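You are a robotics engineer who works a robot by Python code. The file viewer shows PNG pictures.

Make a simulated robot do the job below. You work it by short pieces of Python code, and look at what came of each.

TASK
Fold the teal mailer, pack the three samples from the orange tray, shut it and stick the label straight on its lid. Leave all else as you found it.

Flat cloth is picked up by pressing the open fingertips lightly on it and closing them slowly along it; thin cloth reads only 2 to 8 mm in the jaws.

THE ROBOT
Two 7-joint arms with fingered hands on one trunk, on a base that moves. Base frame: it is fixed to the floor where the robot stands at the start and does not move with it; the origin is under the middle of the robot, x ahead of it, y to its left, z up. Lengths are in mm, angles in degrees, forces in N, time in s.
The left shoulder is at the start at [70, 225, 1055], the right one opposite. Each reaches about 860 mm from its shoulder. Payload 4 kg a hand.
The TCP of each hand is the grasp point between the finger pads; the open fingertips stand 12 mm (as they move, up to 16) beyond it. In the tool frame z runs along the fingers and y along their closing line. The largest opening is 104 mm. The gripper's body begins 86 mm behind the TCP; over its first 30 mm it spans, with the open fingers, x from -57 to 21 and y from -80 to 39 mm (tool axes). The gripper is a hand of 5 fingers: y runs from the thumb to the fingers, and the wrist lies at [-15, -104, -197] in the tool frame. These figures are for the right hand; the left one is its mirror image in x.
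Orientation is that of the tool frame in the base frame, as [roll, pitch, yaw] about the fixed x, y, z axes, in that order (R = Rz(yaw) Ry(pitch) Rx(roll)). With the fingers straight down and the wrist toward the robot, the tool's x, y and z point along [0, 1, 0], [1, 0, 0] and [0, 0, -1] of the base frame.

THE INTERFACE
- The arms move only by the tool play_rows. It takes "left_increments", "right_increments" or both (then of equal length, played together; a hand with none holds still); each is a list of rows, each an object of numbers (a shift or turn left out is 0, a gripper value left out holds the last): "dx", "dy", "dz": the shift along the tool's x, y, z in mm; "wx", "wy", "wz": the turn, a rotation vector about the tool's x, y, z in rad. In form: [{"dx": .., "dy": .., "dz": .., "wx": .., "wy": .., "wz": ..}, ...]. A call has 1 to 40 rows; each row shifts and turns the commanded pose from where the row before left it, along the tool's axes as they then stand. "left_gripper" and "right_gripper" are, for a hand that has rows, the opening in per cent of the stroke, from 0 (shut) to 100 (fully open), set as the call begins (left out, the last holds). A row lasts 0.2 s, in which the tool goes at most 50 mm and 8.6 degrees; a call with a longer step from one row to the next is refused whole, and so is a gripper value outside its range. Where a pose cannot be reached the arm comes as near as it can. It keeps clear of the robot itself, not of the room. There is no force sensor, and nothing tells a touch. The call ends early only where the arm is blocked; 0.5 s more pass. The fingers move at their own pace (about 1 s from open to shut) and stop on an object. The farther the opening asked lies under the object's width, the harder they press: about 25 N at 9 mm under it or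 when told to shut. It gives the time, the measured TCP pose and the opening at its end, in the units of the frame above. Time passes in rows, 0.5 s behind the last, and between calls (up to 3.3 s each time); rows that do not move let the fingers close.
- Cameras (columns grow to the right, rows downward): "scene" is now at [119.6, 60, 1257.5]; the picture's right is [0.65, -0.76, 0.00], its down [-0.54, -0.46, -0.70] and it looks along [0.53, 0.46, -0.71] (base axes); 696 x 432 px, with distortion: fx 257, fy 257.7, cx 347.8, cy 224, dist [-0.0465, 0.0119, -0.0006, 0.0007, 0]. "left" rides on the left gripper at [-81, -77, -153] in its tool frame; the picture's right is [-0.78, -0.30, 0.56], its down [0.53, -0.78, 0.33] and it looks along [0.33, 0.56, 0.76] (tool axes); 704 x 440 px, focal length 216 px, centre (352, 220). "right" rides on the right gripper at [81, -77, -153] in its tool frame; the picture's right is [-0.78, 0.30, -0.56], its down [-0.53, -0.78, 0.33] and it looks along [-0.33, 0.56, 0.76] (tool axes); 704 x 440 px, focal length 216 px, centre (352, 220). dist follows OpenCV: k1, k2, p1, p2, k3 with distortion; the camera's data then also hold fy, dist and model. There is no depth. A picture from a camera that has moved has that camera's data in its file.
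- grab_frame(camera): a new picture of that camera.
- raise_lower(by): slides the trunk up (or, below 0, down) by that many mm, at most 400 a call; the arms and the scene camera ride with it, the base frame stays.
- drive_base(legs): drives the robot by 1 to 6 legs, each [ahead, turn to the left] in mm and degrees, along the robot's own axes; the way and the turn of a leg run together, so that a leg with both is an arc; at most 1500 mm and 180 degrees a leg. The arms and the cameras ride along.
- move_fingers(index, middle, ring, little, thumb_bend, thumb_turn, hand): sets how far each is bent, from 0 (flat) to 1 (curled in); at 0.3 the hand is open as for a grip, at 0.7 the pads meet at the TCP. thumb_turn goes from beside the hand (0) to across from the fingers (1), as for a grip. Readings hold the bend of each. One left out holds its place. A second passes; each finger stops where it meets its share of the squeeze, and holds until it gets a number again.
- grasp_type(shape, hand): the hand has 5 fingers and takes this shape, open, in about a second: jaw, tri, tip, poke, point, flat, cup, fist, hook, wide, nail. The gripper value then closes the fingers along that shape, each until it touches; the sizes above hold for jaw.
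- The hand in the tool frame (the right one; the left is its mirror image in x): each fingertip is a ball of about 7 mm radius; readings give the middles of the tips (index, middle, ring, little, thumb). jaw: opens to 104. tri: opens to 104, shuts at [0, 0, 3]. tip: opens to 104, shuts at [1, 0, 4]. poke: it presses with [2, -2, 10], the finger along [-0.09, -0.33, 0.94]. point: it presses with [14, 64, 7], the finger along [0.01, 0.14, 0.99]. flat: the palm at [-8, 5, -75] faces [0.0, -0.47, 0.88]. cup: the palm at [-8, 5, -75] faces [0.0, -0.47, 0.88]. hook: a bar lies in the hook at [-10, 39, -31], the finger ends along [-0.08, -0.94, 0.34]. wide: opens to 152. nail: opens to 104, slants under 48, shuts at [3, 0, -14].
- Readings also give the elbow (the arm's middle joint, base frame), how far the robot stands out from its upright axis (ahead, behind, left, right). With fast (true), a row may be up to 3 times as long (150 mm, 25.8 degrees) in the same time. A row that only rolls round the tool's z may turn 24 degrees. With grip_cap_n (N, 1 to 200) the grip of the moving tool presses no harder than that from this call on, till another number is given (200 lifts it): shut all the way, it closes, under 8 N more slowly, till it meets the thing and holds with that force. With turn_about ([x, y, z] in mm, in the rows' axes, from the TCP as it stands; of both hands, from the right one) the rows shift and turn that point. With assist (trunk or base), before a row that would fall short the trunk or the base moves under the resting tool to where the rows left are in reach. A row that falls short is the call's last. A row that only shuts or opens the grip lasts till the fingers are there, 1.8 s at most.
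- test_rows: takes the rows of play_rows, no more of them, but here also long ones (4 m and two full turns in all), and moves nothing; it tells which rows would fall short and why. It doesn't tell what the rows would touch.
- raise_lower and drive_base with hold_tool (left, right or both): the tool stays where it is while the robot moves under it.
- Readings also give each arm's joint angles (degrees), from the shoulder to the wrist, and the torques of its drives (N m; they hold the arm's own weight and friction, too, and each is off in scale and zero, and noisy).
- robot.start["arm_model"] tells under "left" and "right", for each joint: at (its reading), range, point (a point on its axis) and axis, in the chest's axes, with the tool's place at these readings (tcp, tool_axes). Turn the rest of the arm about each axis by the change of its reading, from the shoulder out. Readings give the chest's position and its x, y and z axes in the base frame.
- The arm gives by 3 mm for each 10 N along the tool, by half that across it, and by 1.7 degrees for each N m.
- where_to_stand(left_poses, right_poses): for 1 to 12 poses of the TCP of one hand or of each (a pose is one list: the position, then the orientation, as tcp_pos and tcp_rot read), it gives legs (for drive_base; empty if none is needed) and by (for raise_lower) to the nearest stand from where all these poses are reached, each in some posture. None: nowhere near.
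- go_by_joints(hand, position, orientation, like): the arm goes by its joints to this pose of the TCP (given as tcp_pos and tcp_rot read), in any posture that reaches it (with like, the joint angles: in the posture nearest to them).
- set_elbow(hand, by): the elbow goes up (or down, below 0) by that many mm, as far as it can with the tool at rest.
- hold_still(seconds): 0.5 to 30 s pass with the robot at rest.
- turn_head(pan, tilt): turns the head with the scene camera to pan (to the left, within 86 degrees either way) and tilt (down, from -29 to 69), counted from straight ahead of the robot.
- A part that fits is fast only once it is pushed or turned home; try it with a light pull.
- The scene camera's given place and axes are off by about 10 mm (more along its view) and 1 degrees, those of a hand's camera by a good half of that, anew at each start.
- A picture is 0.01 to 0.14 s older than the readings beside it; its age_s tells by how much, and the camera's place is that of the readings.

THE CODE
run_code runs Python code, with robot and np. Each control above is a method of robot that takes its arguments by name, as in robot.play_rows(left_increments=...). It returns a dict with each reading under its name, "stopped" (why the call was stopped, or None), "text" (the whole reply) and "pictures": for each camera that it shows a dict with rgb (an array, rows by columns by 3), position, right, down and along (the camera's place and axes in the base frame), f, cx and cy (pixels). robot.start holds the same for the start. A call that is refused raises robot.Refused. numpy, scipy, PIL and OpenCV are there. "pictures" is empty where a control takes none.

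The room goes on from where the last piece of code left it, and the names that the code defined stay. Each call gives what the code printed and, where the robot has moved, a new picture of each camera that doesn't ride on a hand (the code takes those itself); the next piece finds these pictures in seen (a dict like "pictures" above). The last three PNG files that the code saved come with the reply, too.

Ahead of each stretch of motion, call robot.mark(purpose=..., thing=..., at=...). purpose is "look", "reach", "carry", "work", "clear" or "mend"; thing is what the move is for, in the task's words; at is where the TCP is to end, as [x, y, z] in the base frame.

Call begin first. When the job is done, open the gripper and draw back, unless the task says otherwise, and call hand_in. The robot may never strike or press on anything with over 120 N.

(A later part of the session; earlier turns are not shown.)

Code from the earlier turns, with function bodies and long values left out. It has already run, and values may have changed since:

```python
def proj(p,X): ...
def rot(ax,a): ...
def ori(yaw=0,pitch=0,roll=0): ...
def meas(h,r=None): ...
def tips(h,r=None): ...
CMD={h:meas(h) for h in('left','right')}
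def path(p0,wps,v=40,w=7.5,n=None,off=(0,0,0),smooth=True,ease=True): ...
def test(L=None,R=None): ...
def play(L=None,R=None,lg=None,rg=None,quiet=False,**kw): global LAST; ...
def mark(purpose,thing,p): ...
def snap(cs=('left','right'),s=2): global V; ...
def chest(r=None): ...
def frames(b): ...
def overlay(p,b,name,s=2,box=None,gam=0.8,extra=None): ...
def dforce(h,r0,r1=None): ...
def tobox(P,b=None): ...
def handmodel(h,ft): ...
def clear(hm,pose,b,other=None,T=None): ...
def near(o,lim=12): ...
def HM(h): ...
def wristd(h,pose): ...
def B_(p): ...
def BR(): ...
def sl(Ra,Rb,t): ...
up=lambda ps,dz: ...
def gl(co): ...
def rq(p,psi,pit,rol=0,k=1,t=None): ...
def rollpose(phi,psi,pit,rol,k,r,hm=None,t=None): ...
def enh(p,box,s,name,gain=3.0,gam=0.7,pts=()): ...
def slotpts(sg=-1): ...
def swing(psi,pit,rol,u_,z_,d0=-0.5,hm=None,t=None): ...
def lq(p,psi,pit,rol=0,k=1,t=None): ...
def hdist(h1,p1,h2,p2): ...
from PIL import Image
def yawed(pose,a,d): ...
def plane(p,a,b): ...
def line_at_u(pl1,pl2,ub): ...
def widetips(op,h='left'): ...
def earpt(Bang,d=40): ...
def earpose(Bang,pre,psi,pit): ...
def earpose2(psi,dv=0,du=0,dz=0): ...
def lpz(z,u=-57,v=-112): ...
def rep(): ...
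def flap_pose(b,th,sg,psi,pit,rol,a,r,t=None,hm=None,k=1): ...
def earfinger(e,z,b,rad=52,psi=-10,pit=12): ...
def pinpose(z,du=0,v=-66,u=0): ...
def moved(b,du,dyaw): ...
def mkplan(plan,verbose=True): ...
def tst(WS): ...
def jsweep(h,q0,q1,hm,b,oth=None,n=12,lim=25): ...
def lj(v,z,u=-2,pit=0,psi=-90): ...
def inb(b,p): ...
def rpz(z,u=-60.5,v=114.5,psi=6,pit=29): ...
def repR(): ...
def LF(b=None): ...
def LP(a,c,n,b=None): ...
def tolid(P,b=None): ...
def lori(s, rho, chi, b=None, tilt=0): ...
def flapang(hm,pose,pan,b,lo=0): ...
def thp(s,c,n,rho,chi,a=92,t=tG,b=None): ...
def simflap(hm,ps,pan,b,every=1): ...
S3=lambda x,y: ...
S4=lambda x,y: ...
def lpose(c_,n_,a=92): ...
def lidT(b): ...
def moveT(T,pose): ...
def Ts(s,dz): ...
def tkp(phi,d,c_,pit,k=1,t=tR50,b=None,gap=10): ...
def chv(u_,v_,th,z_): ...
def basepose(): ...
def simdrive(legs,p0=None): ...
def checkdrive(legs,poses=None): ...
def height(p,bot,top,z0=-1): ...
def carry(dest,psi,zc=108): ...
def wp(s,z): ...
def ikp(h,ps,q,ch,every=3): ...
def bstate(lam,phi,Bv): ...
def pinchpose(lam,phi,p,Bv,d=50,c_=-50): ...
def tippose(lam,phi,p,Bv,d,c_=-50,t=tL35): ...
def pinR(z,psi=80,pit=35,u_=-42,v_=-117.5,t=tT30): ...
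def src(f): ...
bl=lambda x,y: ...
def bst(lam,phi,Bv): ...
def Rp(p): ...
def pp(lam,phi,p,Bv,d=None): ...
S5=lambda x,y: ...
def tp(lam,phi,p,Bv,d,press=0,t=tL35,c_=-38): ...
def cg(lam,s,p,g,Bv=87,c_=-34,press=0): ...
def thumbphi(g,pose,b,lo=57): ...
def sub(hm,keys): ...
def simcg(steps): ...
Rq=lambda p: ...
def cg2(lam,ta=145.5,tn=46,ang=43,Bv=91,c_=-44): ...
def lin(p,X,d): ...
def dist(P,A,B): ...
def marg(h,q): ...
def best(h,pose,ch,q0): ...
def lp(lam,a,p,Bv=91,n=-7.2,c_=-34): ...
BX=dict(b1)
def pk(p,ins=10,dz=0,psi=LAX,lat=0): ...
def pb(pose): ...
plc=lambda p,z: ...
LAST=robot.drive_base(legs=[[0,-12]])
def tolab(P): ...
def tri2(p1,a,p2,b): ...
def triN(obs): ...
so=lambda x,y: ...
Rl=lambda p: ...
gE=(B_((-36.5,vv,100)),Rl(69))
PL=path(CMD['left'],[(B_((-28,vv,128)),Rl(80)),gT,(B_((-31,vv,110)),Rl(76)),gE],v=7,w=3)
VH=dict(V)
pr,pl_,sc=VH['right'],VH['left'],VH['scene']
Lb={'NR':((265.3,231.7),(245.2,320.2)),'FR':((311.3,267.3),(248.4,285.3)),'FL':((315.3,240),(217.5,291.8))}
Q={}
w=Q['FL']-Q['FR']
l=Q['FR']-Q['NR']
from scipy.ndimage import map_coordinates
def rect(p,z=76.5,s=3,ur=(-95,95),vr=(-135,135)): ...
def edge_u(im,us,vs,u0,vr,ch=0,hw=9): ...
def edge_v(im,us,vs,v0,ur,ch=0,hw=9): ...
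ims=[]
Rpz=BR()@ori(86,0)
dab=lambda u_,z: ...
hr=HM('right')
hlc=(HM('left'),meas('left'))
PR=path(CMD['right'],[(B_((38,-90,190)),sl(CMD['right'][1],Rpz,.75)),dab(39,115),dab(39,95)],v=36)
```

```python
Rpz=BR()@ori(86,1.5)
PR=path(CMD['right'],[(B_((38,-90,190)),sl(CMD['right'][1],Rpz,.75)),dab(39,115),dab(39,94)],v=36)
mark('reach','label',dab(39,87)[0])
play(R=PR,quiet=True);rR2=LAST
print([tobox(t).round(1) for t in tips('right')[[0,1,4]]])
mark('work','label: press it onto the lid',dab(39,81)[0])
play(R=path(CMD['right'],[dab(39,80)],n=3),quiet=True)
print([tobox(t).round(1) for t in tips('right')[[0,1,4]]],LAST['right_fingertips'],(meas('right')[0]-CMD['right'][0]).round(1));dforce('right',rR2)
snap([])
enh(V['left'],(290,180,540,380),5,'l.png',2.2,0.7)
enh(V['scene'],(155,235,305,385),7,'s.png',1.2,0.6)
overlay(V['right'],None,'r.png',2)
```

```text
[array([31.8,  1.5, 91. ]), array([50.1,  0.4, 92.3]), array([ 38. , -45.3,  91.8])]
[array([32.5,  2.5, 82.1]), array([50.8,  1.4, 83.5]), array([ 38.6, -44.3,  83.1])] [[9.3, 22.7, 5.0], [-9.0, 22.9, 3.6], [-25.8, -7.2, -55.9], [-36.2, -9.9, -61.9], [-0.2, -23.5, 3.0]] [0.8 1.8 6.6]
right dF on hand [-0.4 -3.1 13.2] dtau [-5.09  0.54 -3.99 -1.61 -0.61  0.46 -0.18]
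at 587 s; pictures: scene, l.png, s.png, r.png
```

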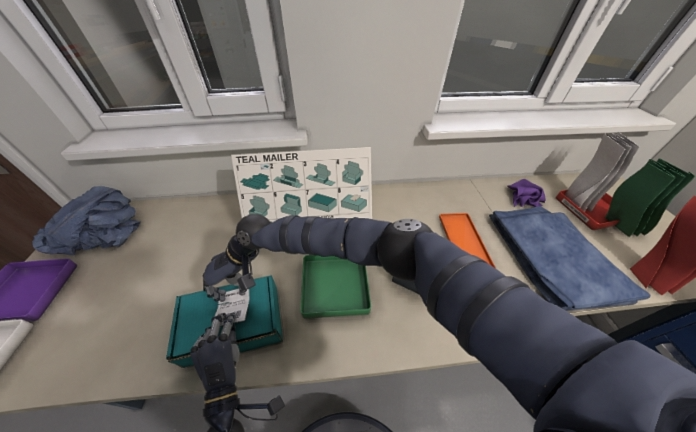

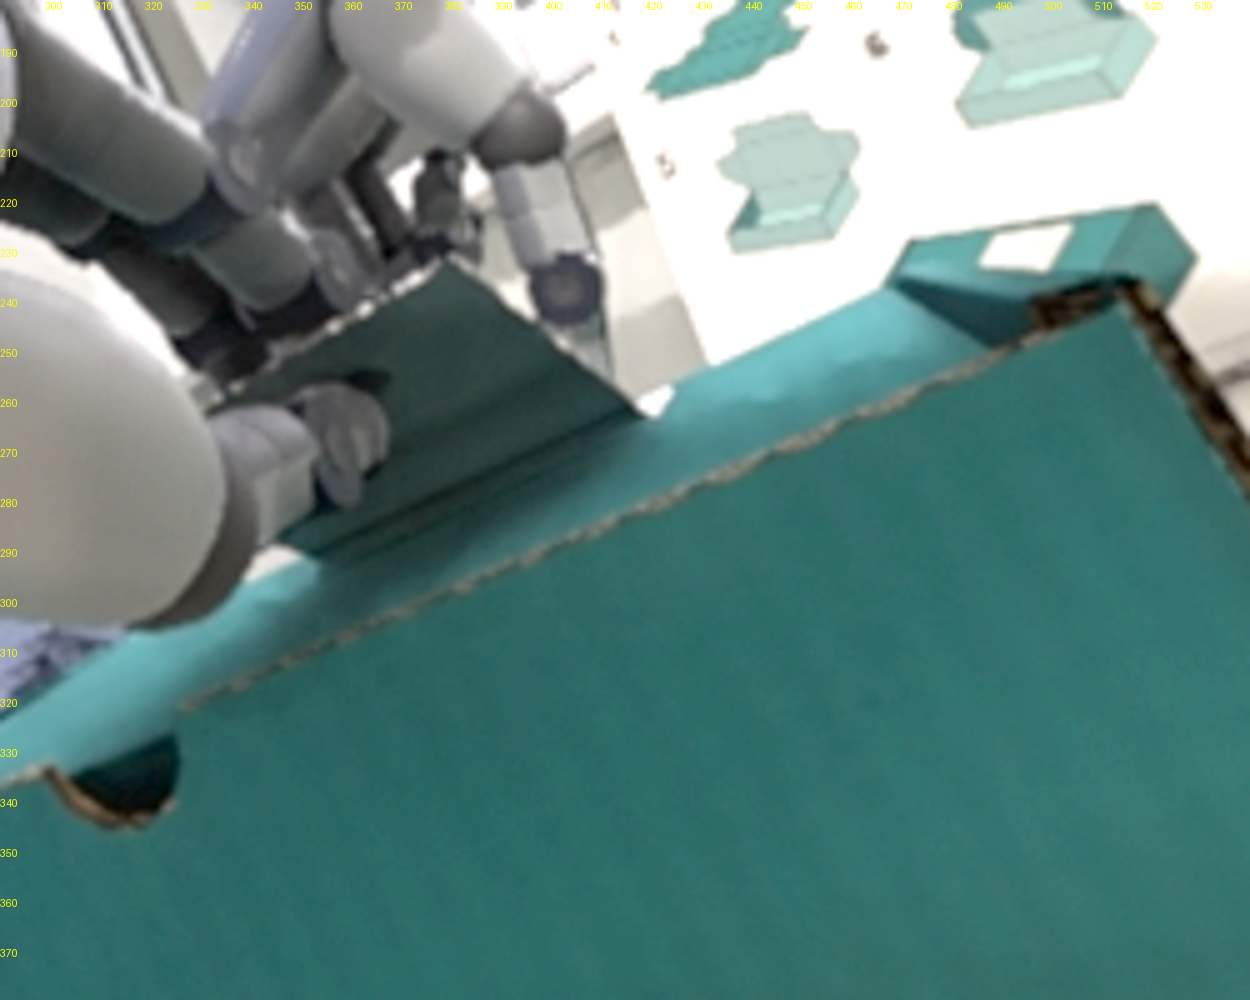

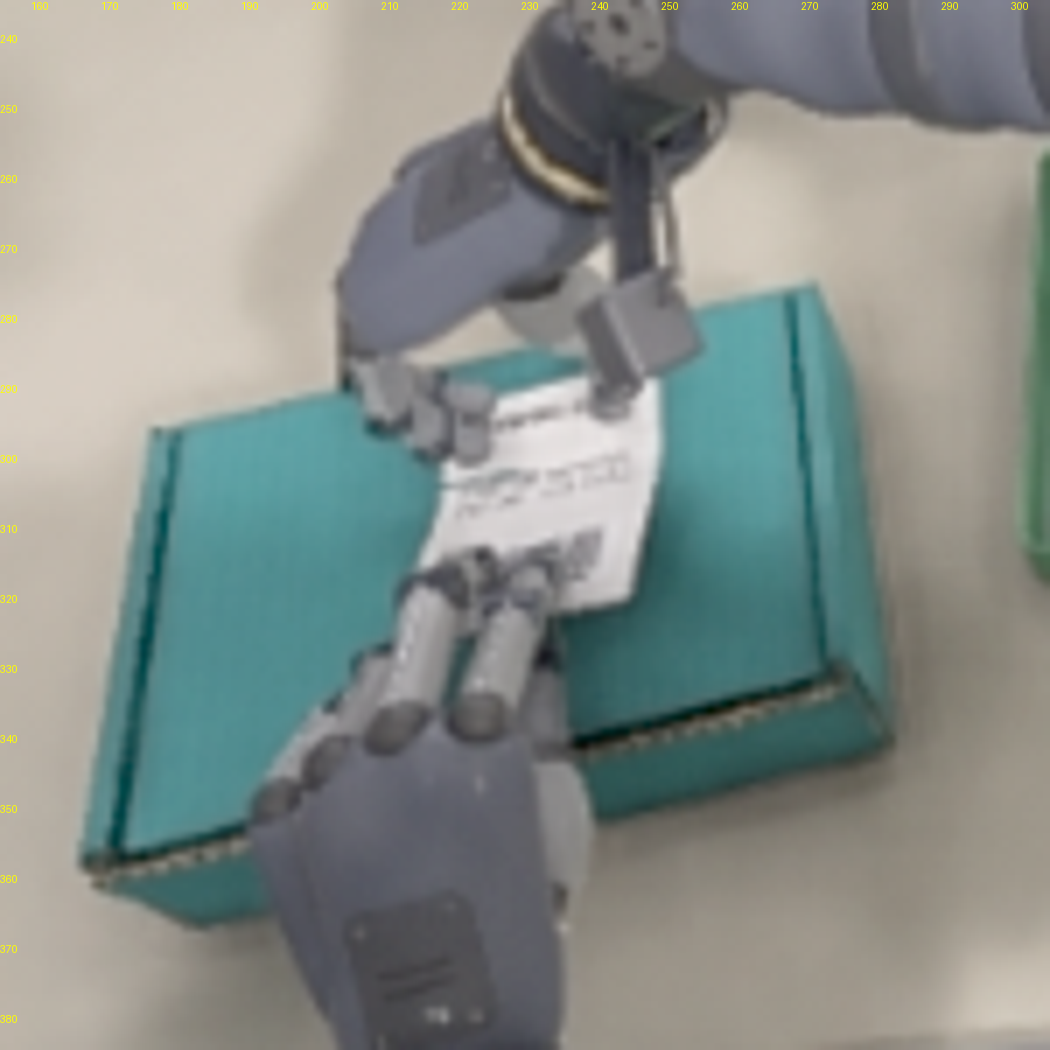

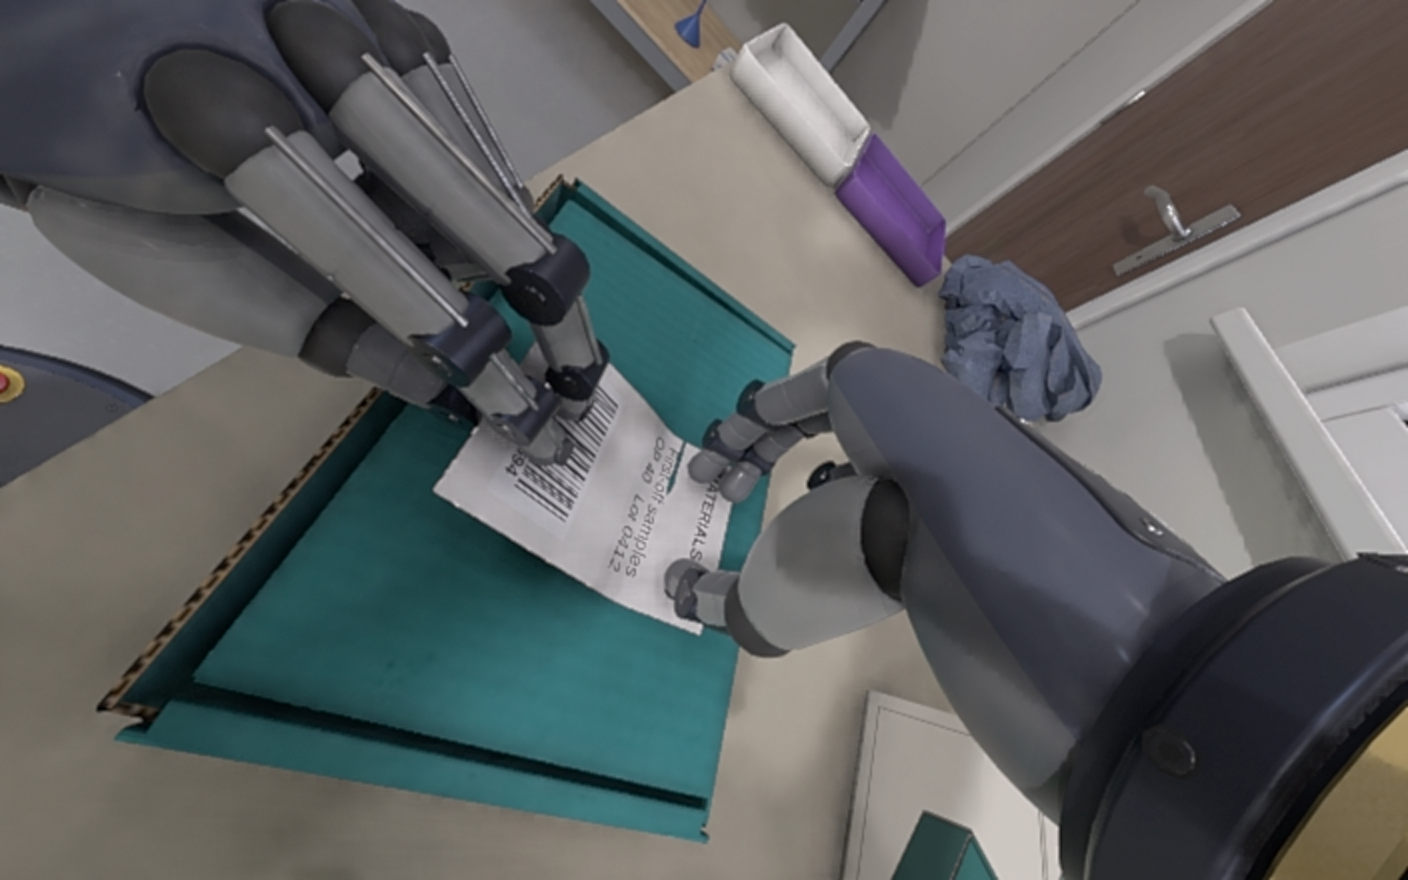

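```python
g0=CMD['left']
sh=lambda g,du,dv,dz:(g[0]+BR()@np.array([du,dv,dz],float),g[1])
restL=(B_((-140,45,140)),BR()@ori(0,60))
PL=[sh(g0,0,0,1),sh(g0,0,0,2)]+path(sh(g0,0,0,2),[sh(g0,-18,0,2),sh(g0,-45,0,3),(B_((-112,0,118)),sl(g0[1],restL[1],.5)),restL],v=20)
tL14=np.array([[-8.7,14.5,4.5],[9.3,14.5,4.3],[25.1,-6.9,-55.5],[36.8,-7.7,-61.5],[0,-15,3]]);h14=handmodel('left',tL14)
for g in PL: print(tobox(g[0]).round(),near(clear(h14,up(g,2),BX,(HM('right'),meas('right'))),12))
test(L=PL)
```

```text
[-36. -23. 101.] {'F': (2.7, 'thumb2'), 'lid': (1.0, 'thumb2'), 'tuck': (2.4, 'thumb2')}
[-36. -23. 102.] {'F': (3.7, 'thumb2'), 'lid': (2.0, 'thumb2'), 'tuck': (3.4, 'thumb2')}
[-47. -23. 102.] {'F': (2.7, 'thumb2'), 'lid': (2.1, 'thumb2'), 'tuck': (2.5, 'thumb2')}
[-65. -24. 102.] {'F': (3.6, 'thumb3'), 'lid': (5.2, 'thumb3'), 'tuck': (5.2, 'thumb3')}
[-83. -23. 103.] {'F': (7.7, 'thumbT'), 'lid': (10.6, 'thumbT'), 'tuck': (10.6, 'thumbT')}
[-98. -14. 109.] {}
[-110.   -3.  116.] {}
[-121.   10.  124.] {}
[-130.   24.  130.] {}
[-137.   39.  137.] {}
[-140.   45.  140.] {}
11 rows: every row is in reach
left fingertips at the last pose, as now bent (base frame): [[555.0, 103.0, 929.0], [546.0, 119.0, 929.0], [483.0, 103.0, 955.0], [473.0, 112.0, 957.0], [546.0, 107.0, 921.0]]
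at 587 s; pictures: scene
```

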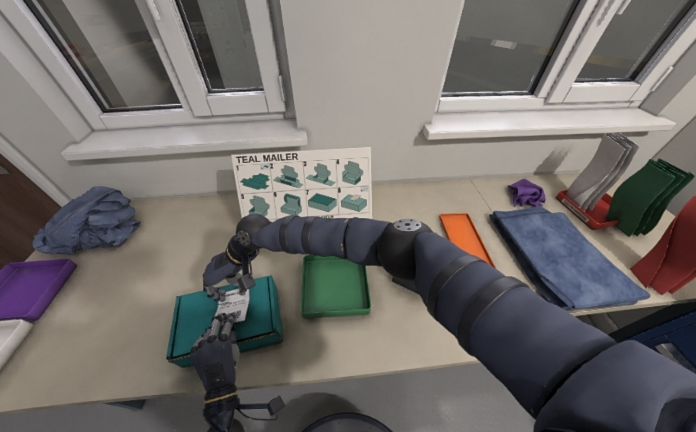

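```python
mark('clear','label',restL[0])
play(L=[sh(g0,0,0,2),sh(g0,0,0,4)],lg=13,grip_cap_n=200,quiet=True)
print(LAST['left_opening'],LAST['left_fingertips'])
assert LAST['left_opening']>7
PL=path(CMD['left'],[sh(g0,-18,0,4),sh(g0,-45,0,5),(B_((-112,0,118)),sl(g0[1],restL[1],.5)),restL],v=20)
play(L=PL,quiet=True)
print([tobox(t).round(1) for t in tips('right')[[0,1,4]]]);dforce('right',rR2)
snap([])
overlay(V['left'],None,'l.png',2)
enh(V['scene'],(155,235,305,385),7,'s.png',1.2,0.6)
overlay(V['right'],None,'r.png',2)
```

```text
10.3 [[-7.9, 11.5, 4.2], [10.1, 11.9, 2.9], [25.6, -5.4, -64.1], [37.5, -6.5, -68.9], [0.2, -13.3, 2.2]]
[array([29.1,  3.8, 81.2]), array([47.4,  2.7, 82.5]), array([ 36.1, -42.8,  83.5])]
right dF on hand [-2.4  1.6 10.6] dtau [-3.67  3.72 -3.21 -2.62 -1.17  0.8  -0.33]
at 590 s; pictures: scene, l.png, s.png, r.png
```

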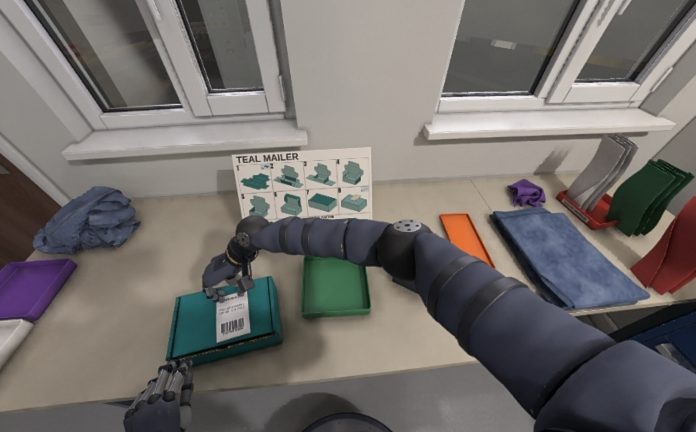

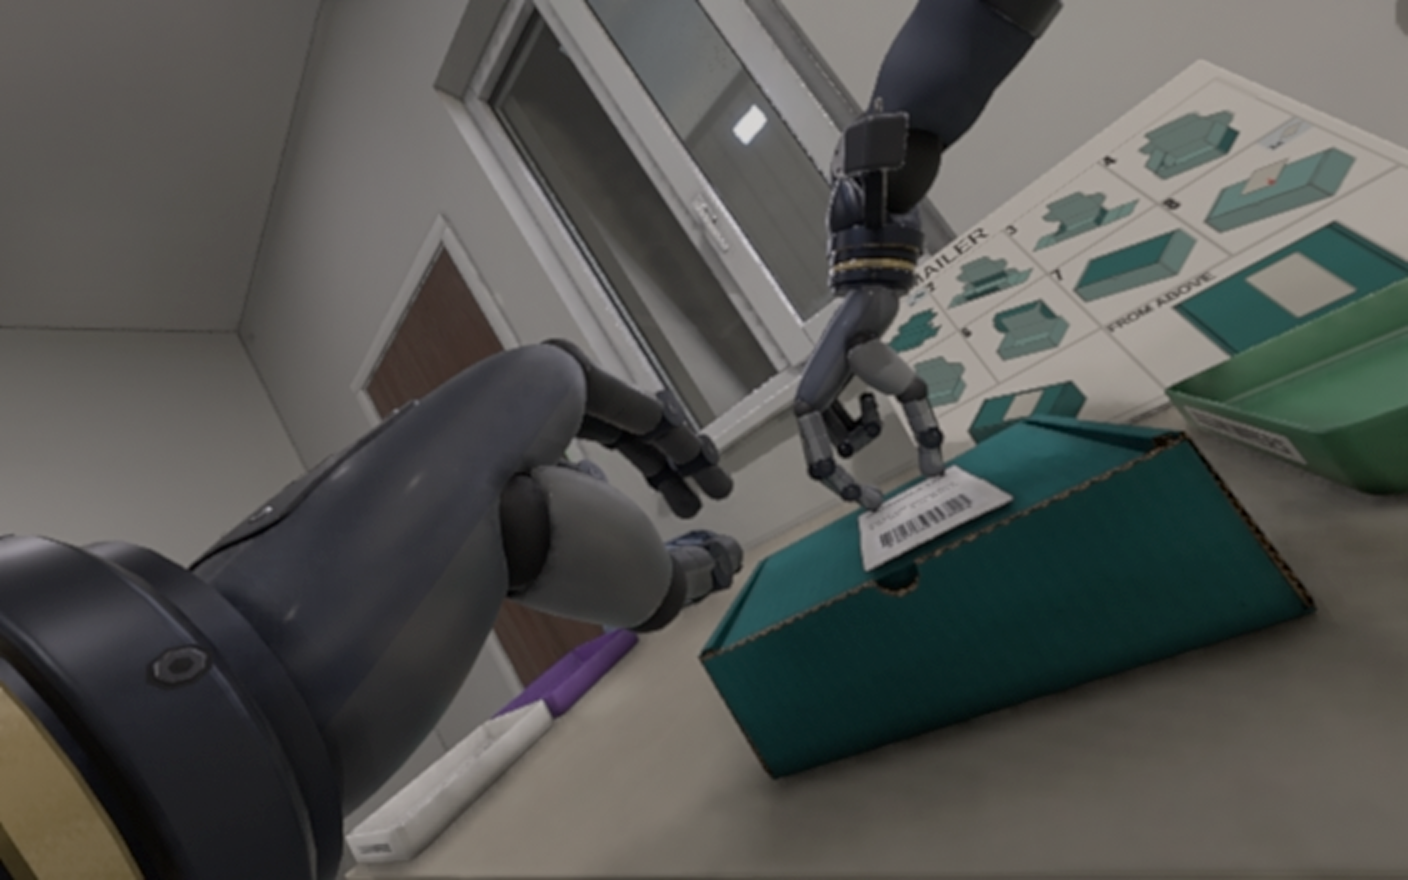

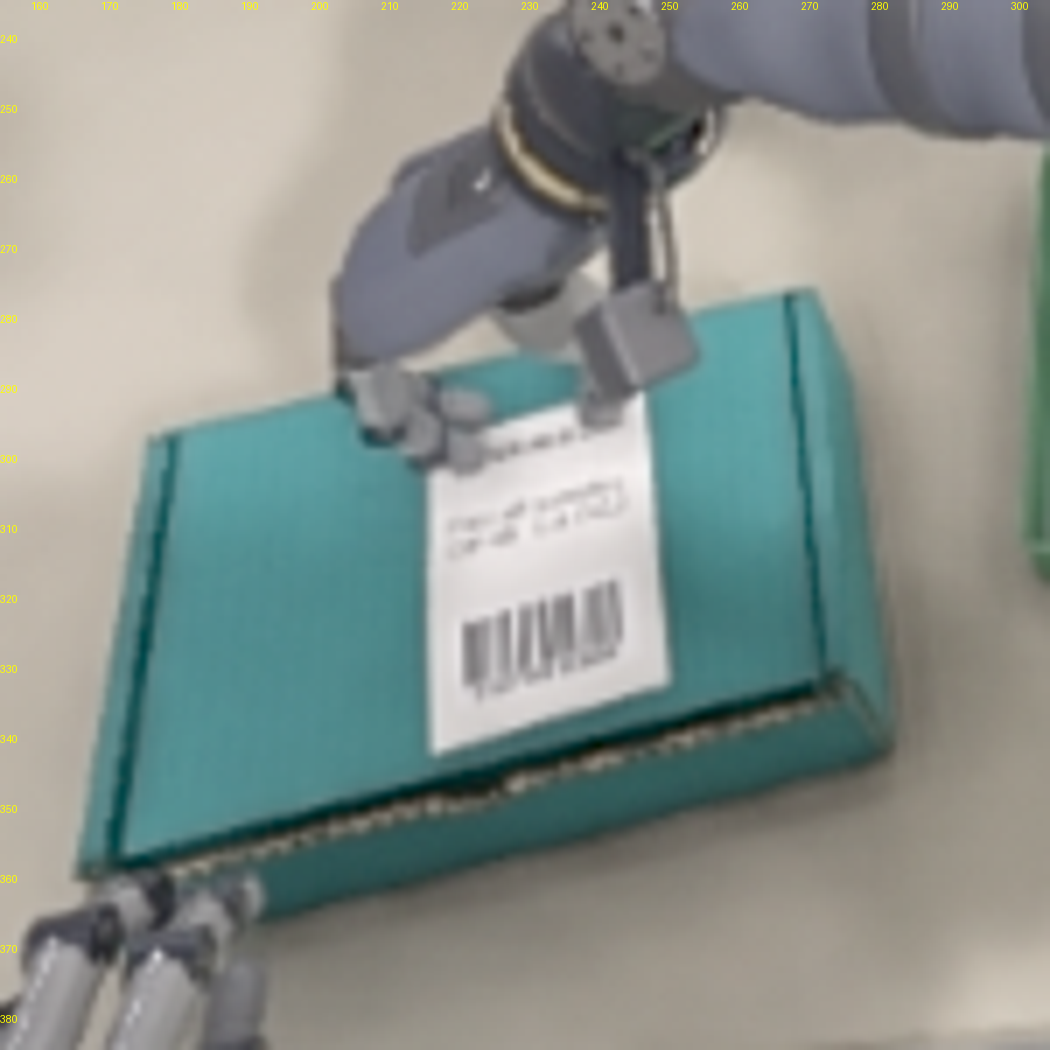

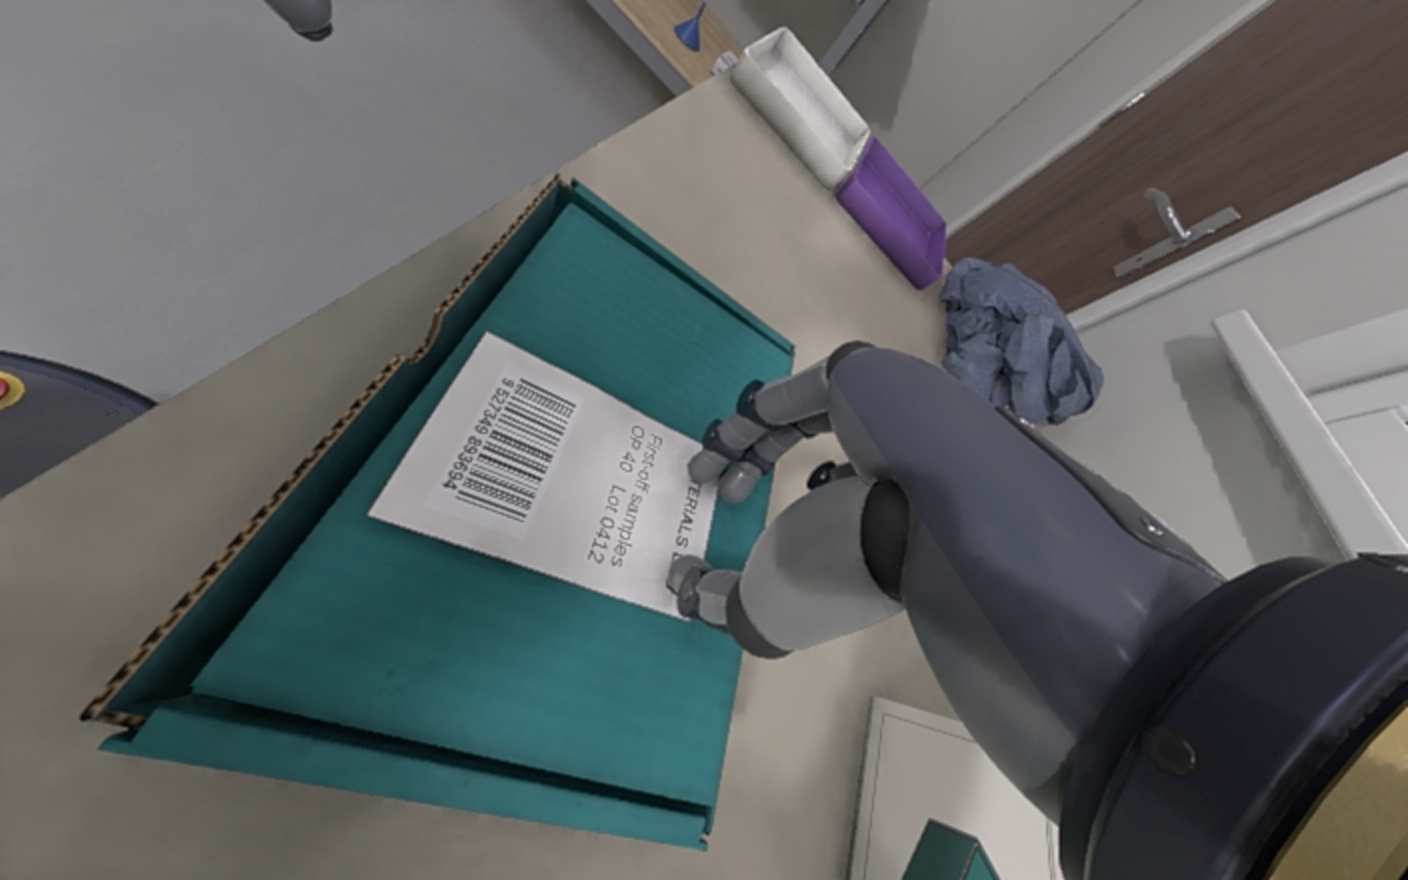

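```python
VH=dict(V);pr,pl_,sc=VH['right'],VH['left'],VH['scene']
enh(pr,(170,150,400,340),6,'b.png',1.2,0.7)
enh(pl_,(410,205,530,305),10,'c.png',2.0,0.7)
ims=[]
for name,p in(('right',pr),('scene',sc)):
    im,us,vs=rect(p,z=75.);ims.append(im)
Image.fromarray(np.vstack(ims).astype(np.uint8)).save('a.png')
Lb={'NR':((184.3,257),(250.2,332),(506.5,249)),'NL':((243.7,165.8),(216,342.3),(432.3,284.3)),'FR':((343.5,309.3),None,(476.5,232.5))}
Q={}
for k,v in Lb.items():
    o_=[(pr,v[0]),(pl_,bl(*v[2]))]+([(sc,so(*v[1]))] if v[1] else []);X,e=triN(o_);Q[k]=tobox(X);print(k,Q[k].round(1),e)
```

```text
NR [-68.  -61.2  75.2] 0.9
NL [-71.4  15.3  75.9] 0.8
FR [ 44.8 -55.9  76.3] 1.2
at 590 s; pictures: b.png, c.png, a.png
```

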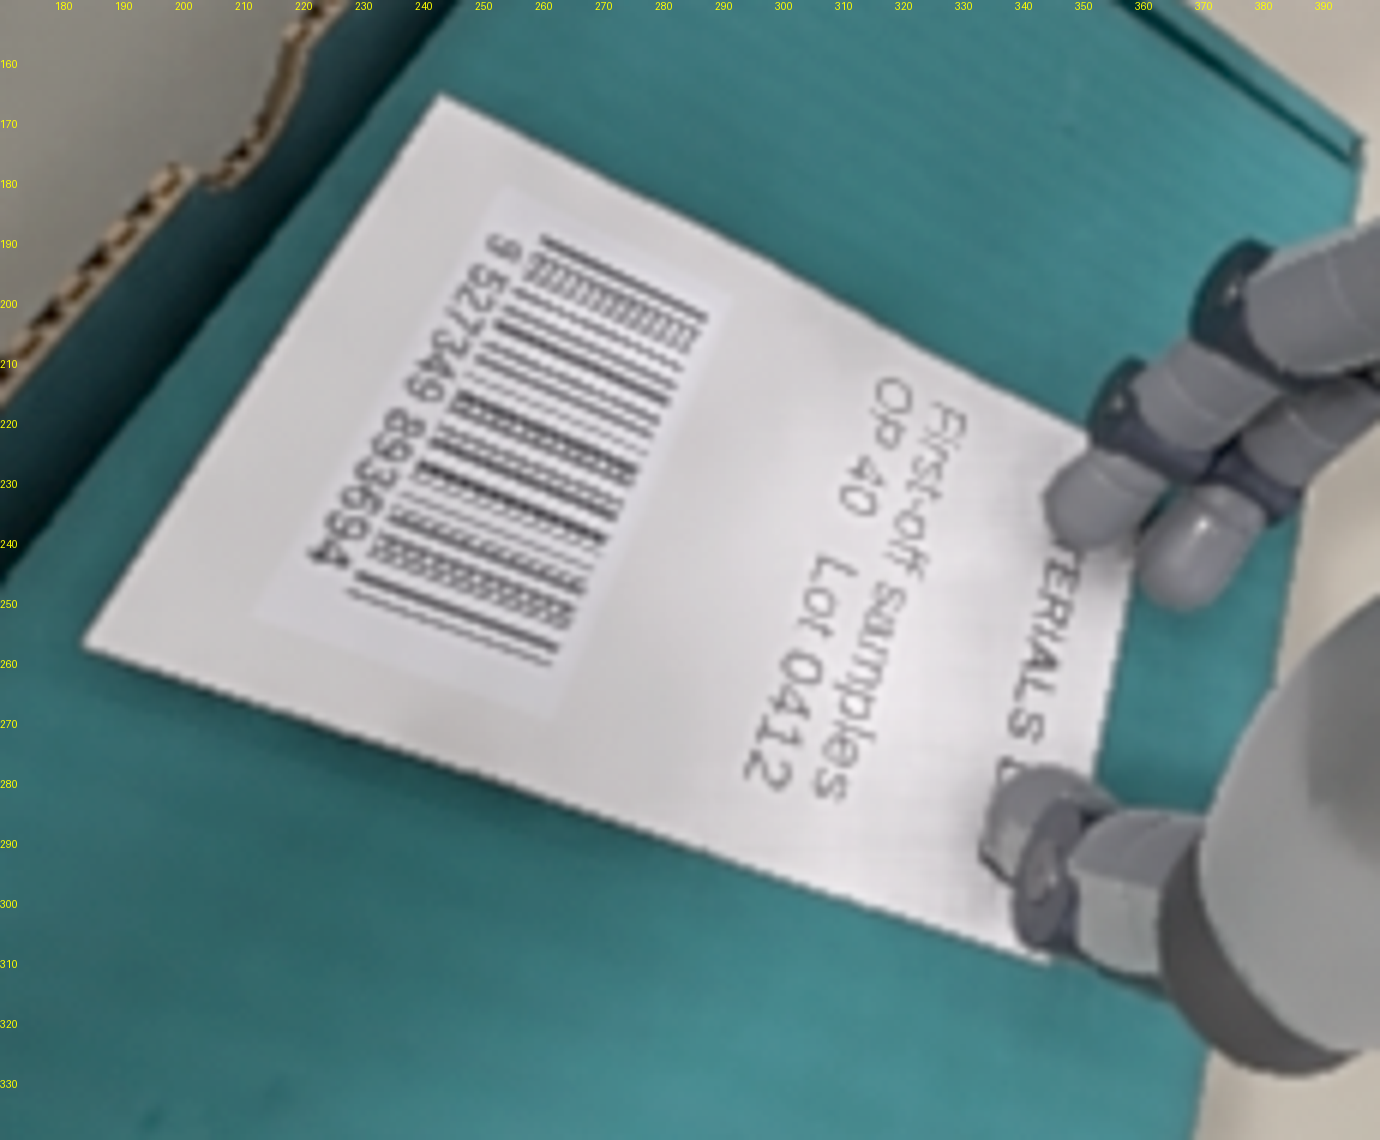

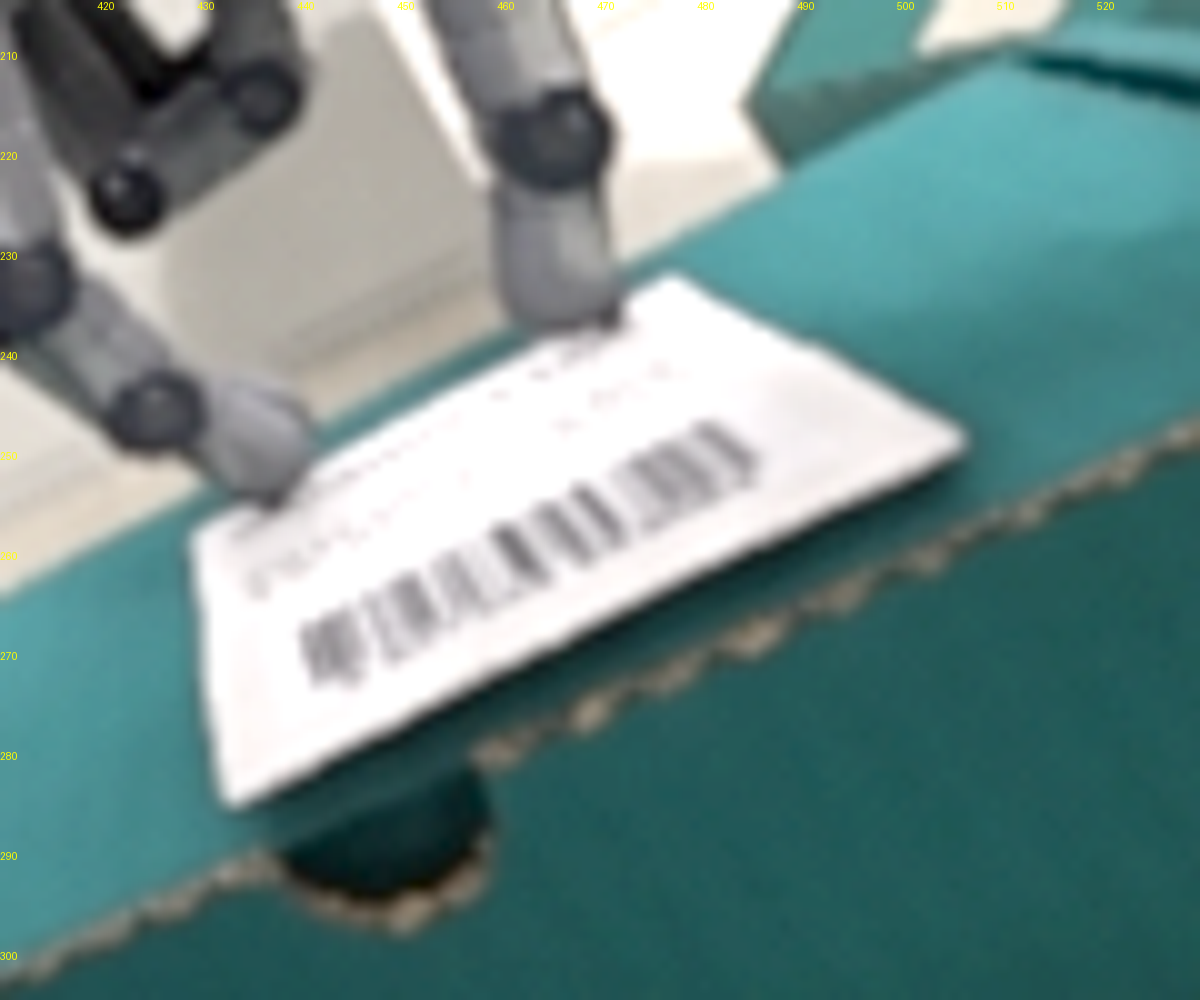

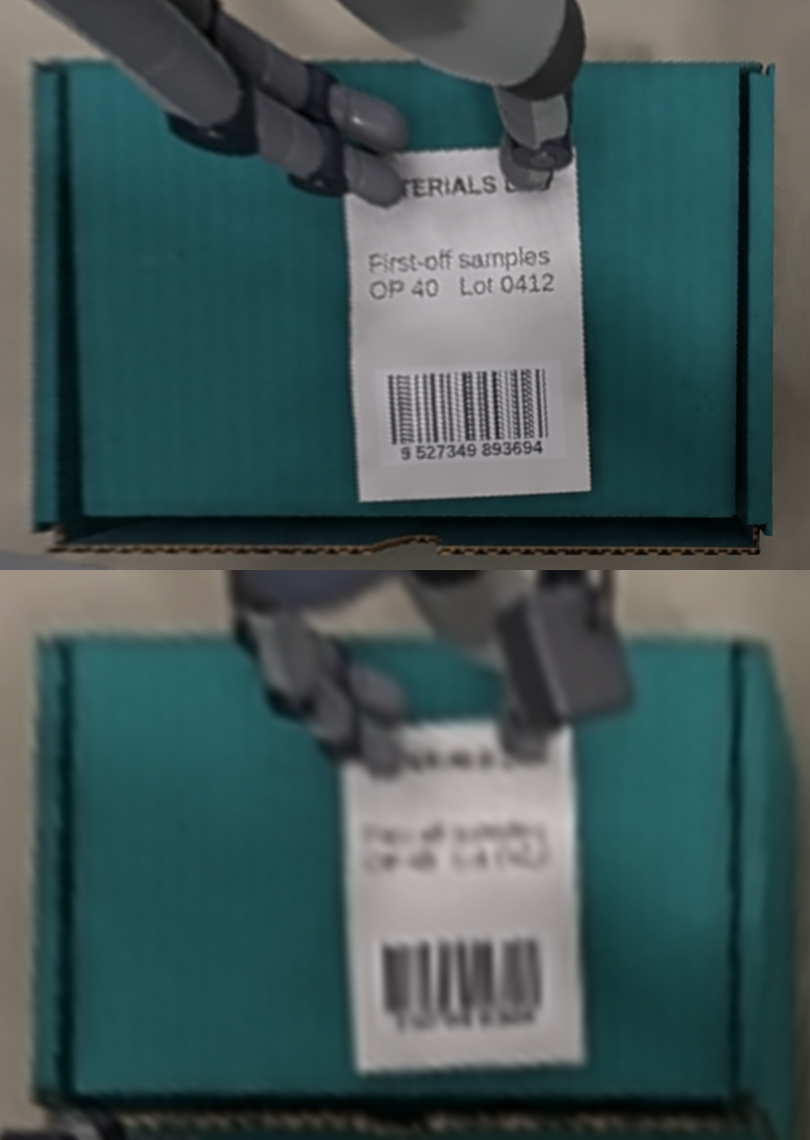

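```python
def labmeas(p,z=75.):
    im,us,vs=rect(p,z=z)
    return im,us,vs
im,us,vs=rect(VH['right'],z=75.5)
print('before: R side',edge_v(im,us,vs,-59,(-60,25)),'L side',edge_v(im,us,vs,18,(-60,20)),'near',edge_u(im,us,vs,-70,(-52,8),hw=4),'lid rear',edge_u(im,us,vs,74,(-105,-65)),'lid R',edge_v(im,us,vs,-110,(-65,60),hw=3))
pm,Rm_=meas('right');print(tobox(pm).round(1),tobox(CMD['right'][0]).round(1))
Rt=Rpz@rot('y',-5)
a0=(B_((37,-21,83.5)),Rt)
a1=(B_((48.5,-23.3,83.7)),BR()@rot('z',-2.8)@BR().T@Rt)
print([tobox(a0[0]+a0[1]@np.array(t)).round(1) for t in np.array(LAST['right_fingertips'])[[0,1,4]]])
PR=path(CMD['right'],[a0],n=2)+path(a0,[a1],n=5)
test(R=PR)
mark('mend','label: slide it back square',a1[0])
play(R=PR,quiet=True)
print([tobox(t).round(1) for t in tips('right')[[0,1,4]]],(meas('right')[0]-CMD['right'][0]).round(1));dforce('right',rR2)
snap([]);ims=[]
for p in(V['right'],V['scene']):
    im,us,vs=rect(p,z=75.5);ims.append(im)
Image.fromarray(np.vstack(ims).astype(np.uint8)).save('a.png')
```

```text
before: R side (2.45, -59.6) L side (1.56, 17.4) near (2.66, -70.4) lid rear (-0.32, 74.1) lid R (-0.63, -110.6)
[ 36.7 -19.6  85.6] [ 39.  -22.5  80. ]
[array([29.8,  2.4, 78.3]), array([47.9,  1.3, 81.3]), array([ 36.6, -44.2,  81.5])]
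7 rows: every row is in reach
right fingertips at the last pose, as now bent (base frame): [[729.0, 152.0, 865.0], [746.0, 159.0, 867.0], [767.0, 133.0, 927.0], [778.0, 134.0, 934.0], [755.0, 113.0, 867.0]]
[array([41.4,  2.1, 81.7]), array([59.4,  0.1, 84.6]), array([ 44.4, -46.3,  83.6])] [-1.3  1.5  3.2]
right dF on hand [-2.5 -2.9  6.6] dtau [-2.07  0.53 -0.69 -1.65 -0.53 -0.03 -0.23]
at 592 s; pictures: scene, a.png
```

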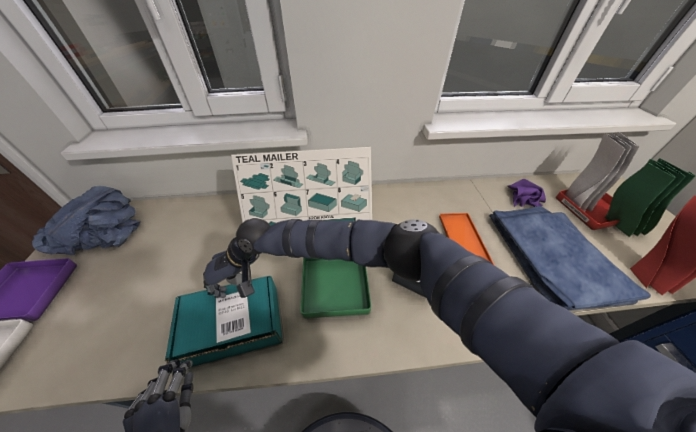

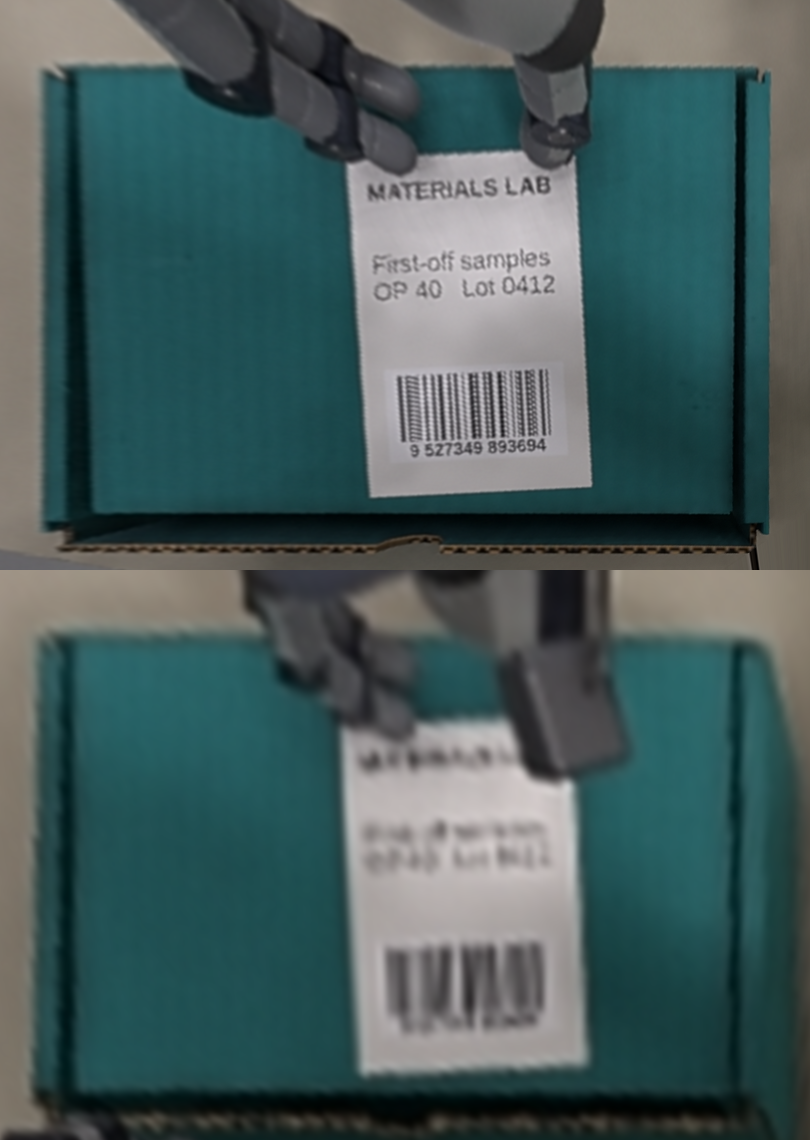

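```python
for nm_,VV in(('before',VH),('after',V)):
    for c in('scene','right'):
        im,us,vs=rect(VV[c],z=75.)
        m=dict(Rs=edge_v(im,us,vs,-59,(-60,20),hw=7),Ls=edge_v(im,us,vs,17,(-60,20),hw=7),near=edge_u(im,us,vs,-70,(-52,8),hw=4),far=edge_u(im,us,vs,44,(-24,-5),hw=6),rear=edge_u(im,us,vs,73,(20,105),hw=6),rearR=edge_u(im,us,vs,73,(-105,-80),hw=6))
        # dark slits beside the lid
        def slit(v0):
            out=[]
            for u in np.arange(-65,62,3.):
                i=np.abs(us-u).argmin();k=np.abs(vs-v0)<8;g=im[i,k,1];w=np.clip(np.median(g)*0.8-g,0,None)
                if w.sum()>0: out.append((u,(w*vs[k]).sum()/w.sum()))
            a=np.polyfit(*np.array(out).T,1);return round(float(np.degrees(np.arctan(a[0]))),2),round(float(a[1]),1)
        print(nm_,c,m,'slits',slit(-111),slit(110))
enh(V['left'],(410,205,530,305),10,'c.png',2.0,0.7)
overlay(V['right'],None,'r.png',2)
```

```text
before scene {'Rs': (2.01, -57.7), 'Ls': (2.36, 19.2), 'near': (2.61, -70.5), 'far': (2.45, 44.1), 'rear': (1.21, 74.1), 'rearR': (-0.86, 72.7)} slits (-0.48, -110.0) (-0.05, 113.0)
before right {'Rs': (2.44, -59.6), 'Ls': (1.42, 17.7), 'near': (2.67, -70.5), 'far': (2.57, 45.1), 'rear': (1.1, 73.7), 'rearR': (-0.33, 74.5)} slits (-0.61, -112.4) (1.24, 113.0)
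after scene {'Rs': (2.67, -58.3), 'Ls': (3.36, 18.6), 'near': (2.34, -71.3), 'far': (2.73, 44.7), 'rear': (-3.46, 73.1), 'rearR': (-1.6, 73.5)} slits (-0.39, -110.0) (-0.04, 113.1)
after right {'Rs': (2.97, -59.7), 'Ls': (3.53, 15.6), 'near': (2.8, -69.2), 'far': (2.34, 44.2), 'rear': (-2.19, 72.2), 'rearR': (-0.26, 73.1)} slits (-0.52, -111.4) (1.23, 110.6)
at 592 s; pictures: c.png, r.png
```

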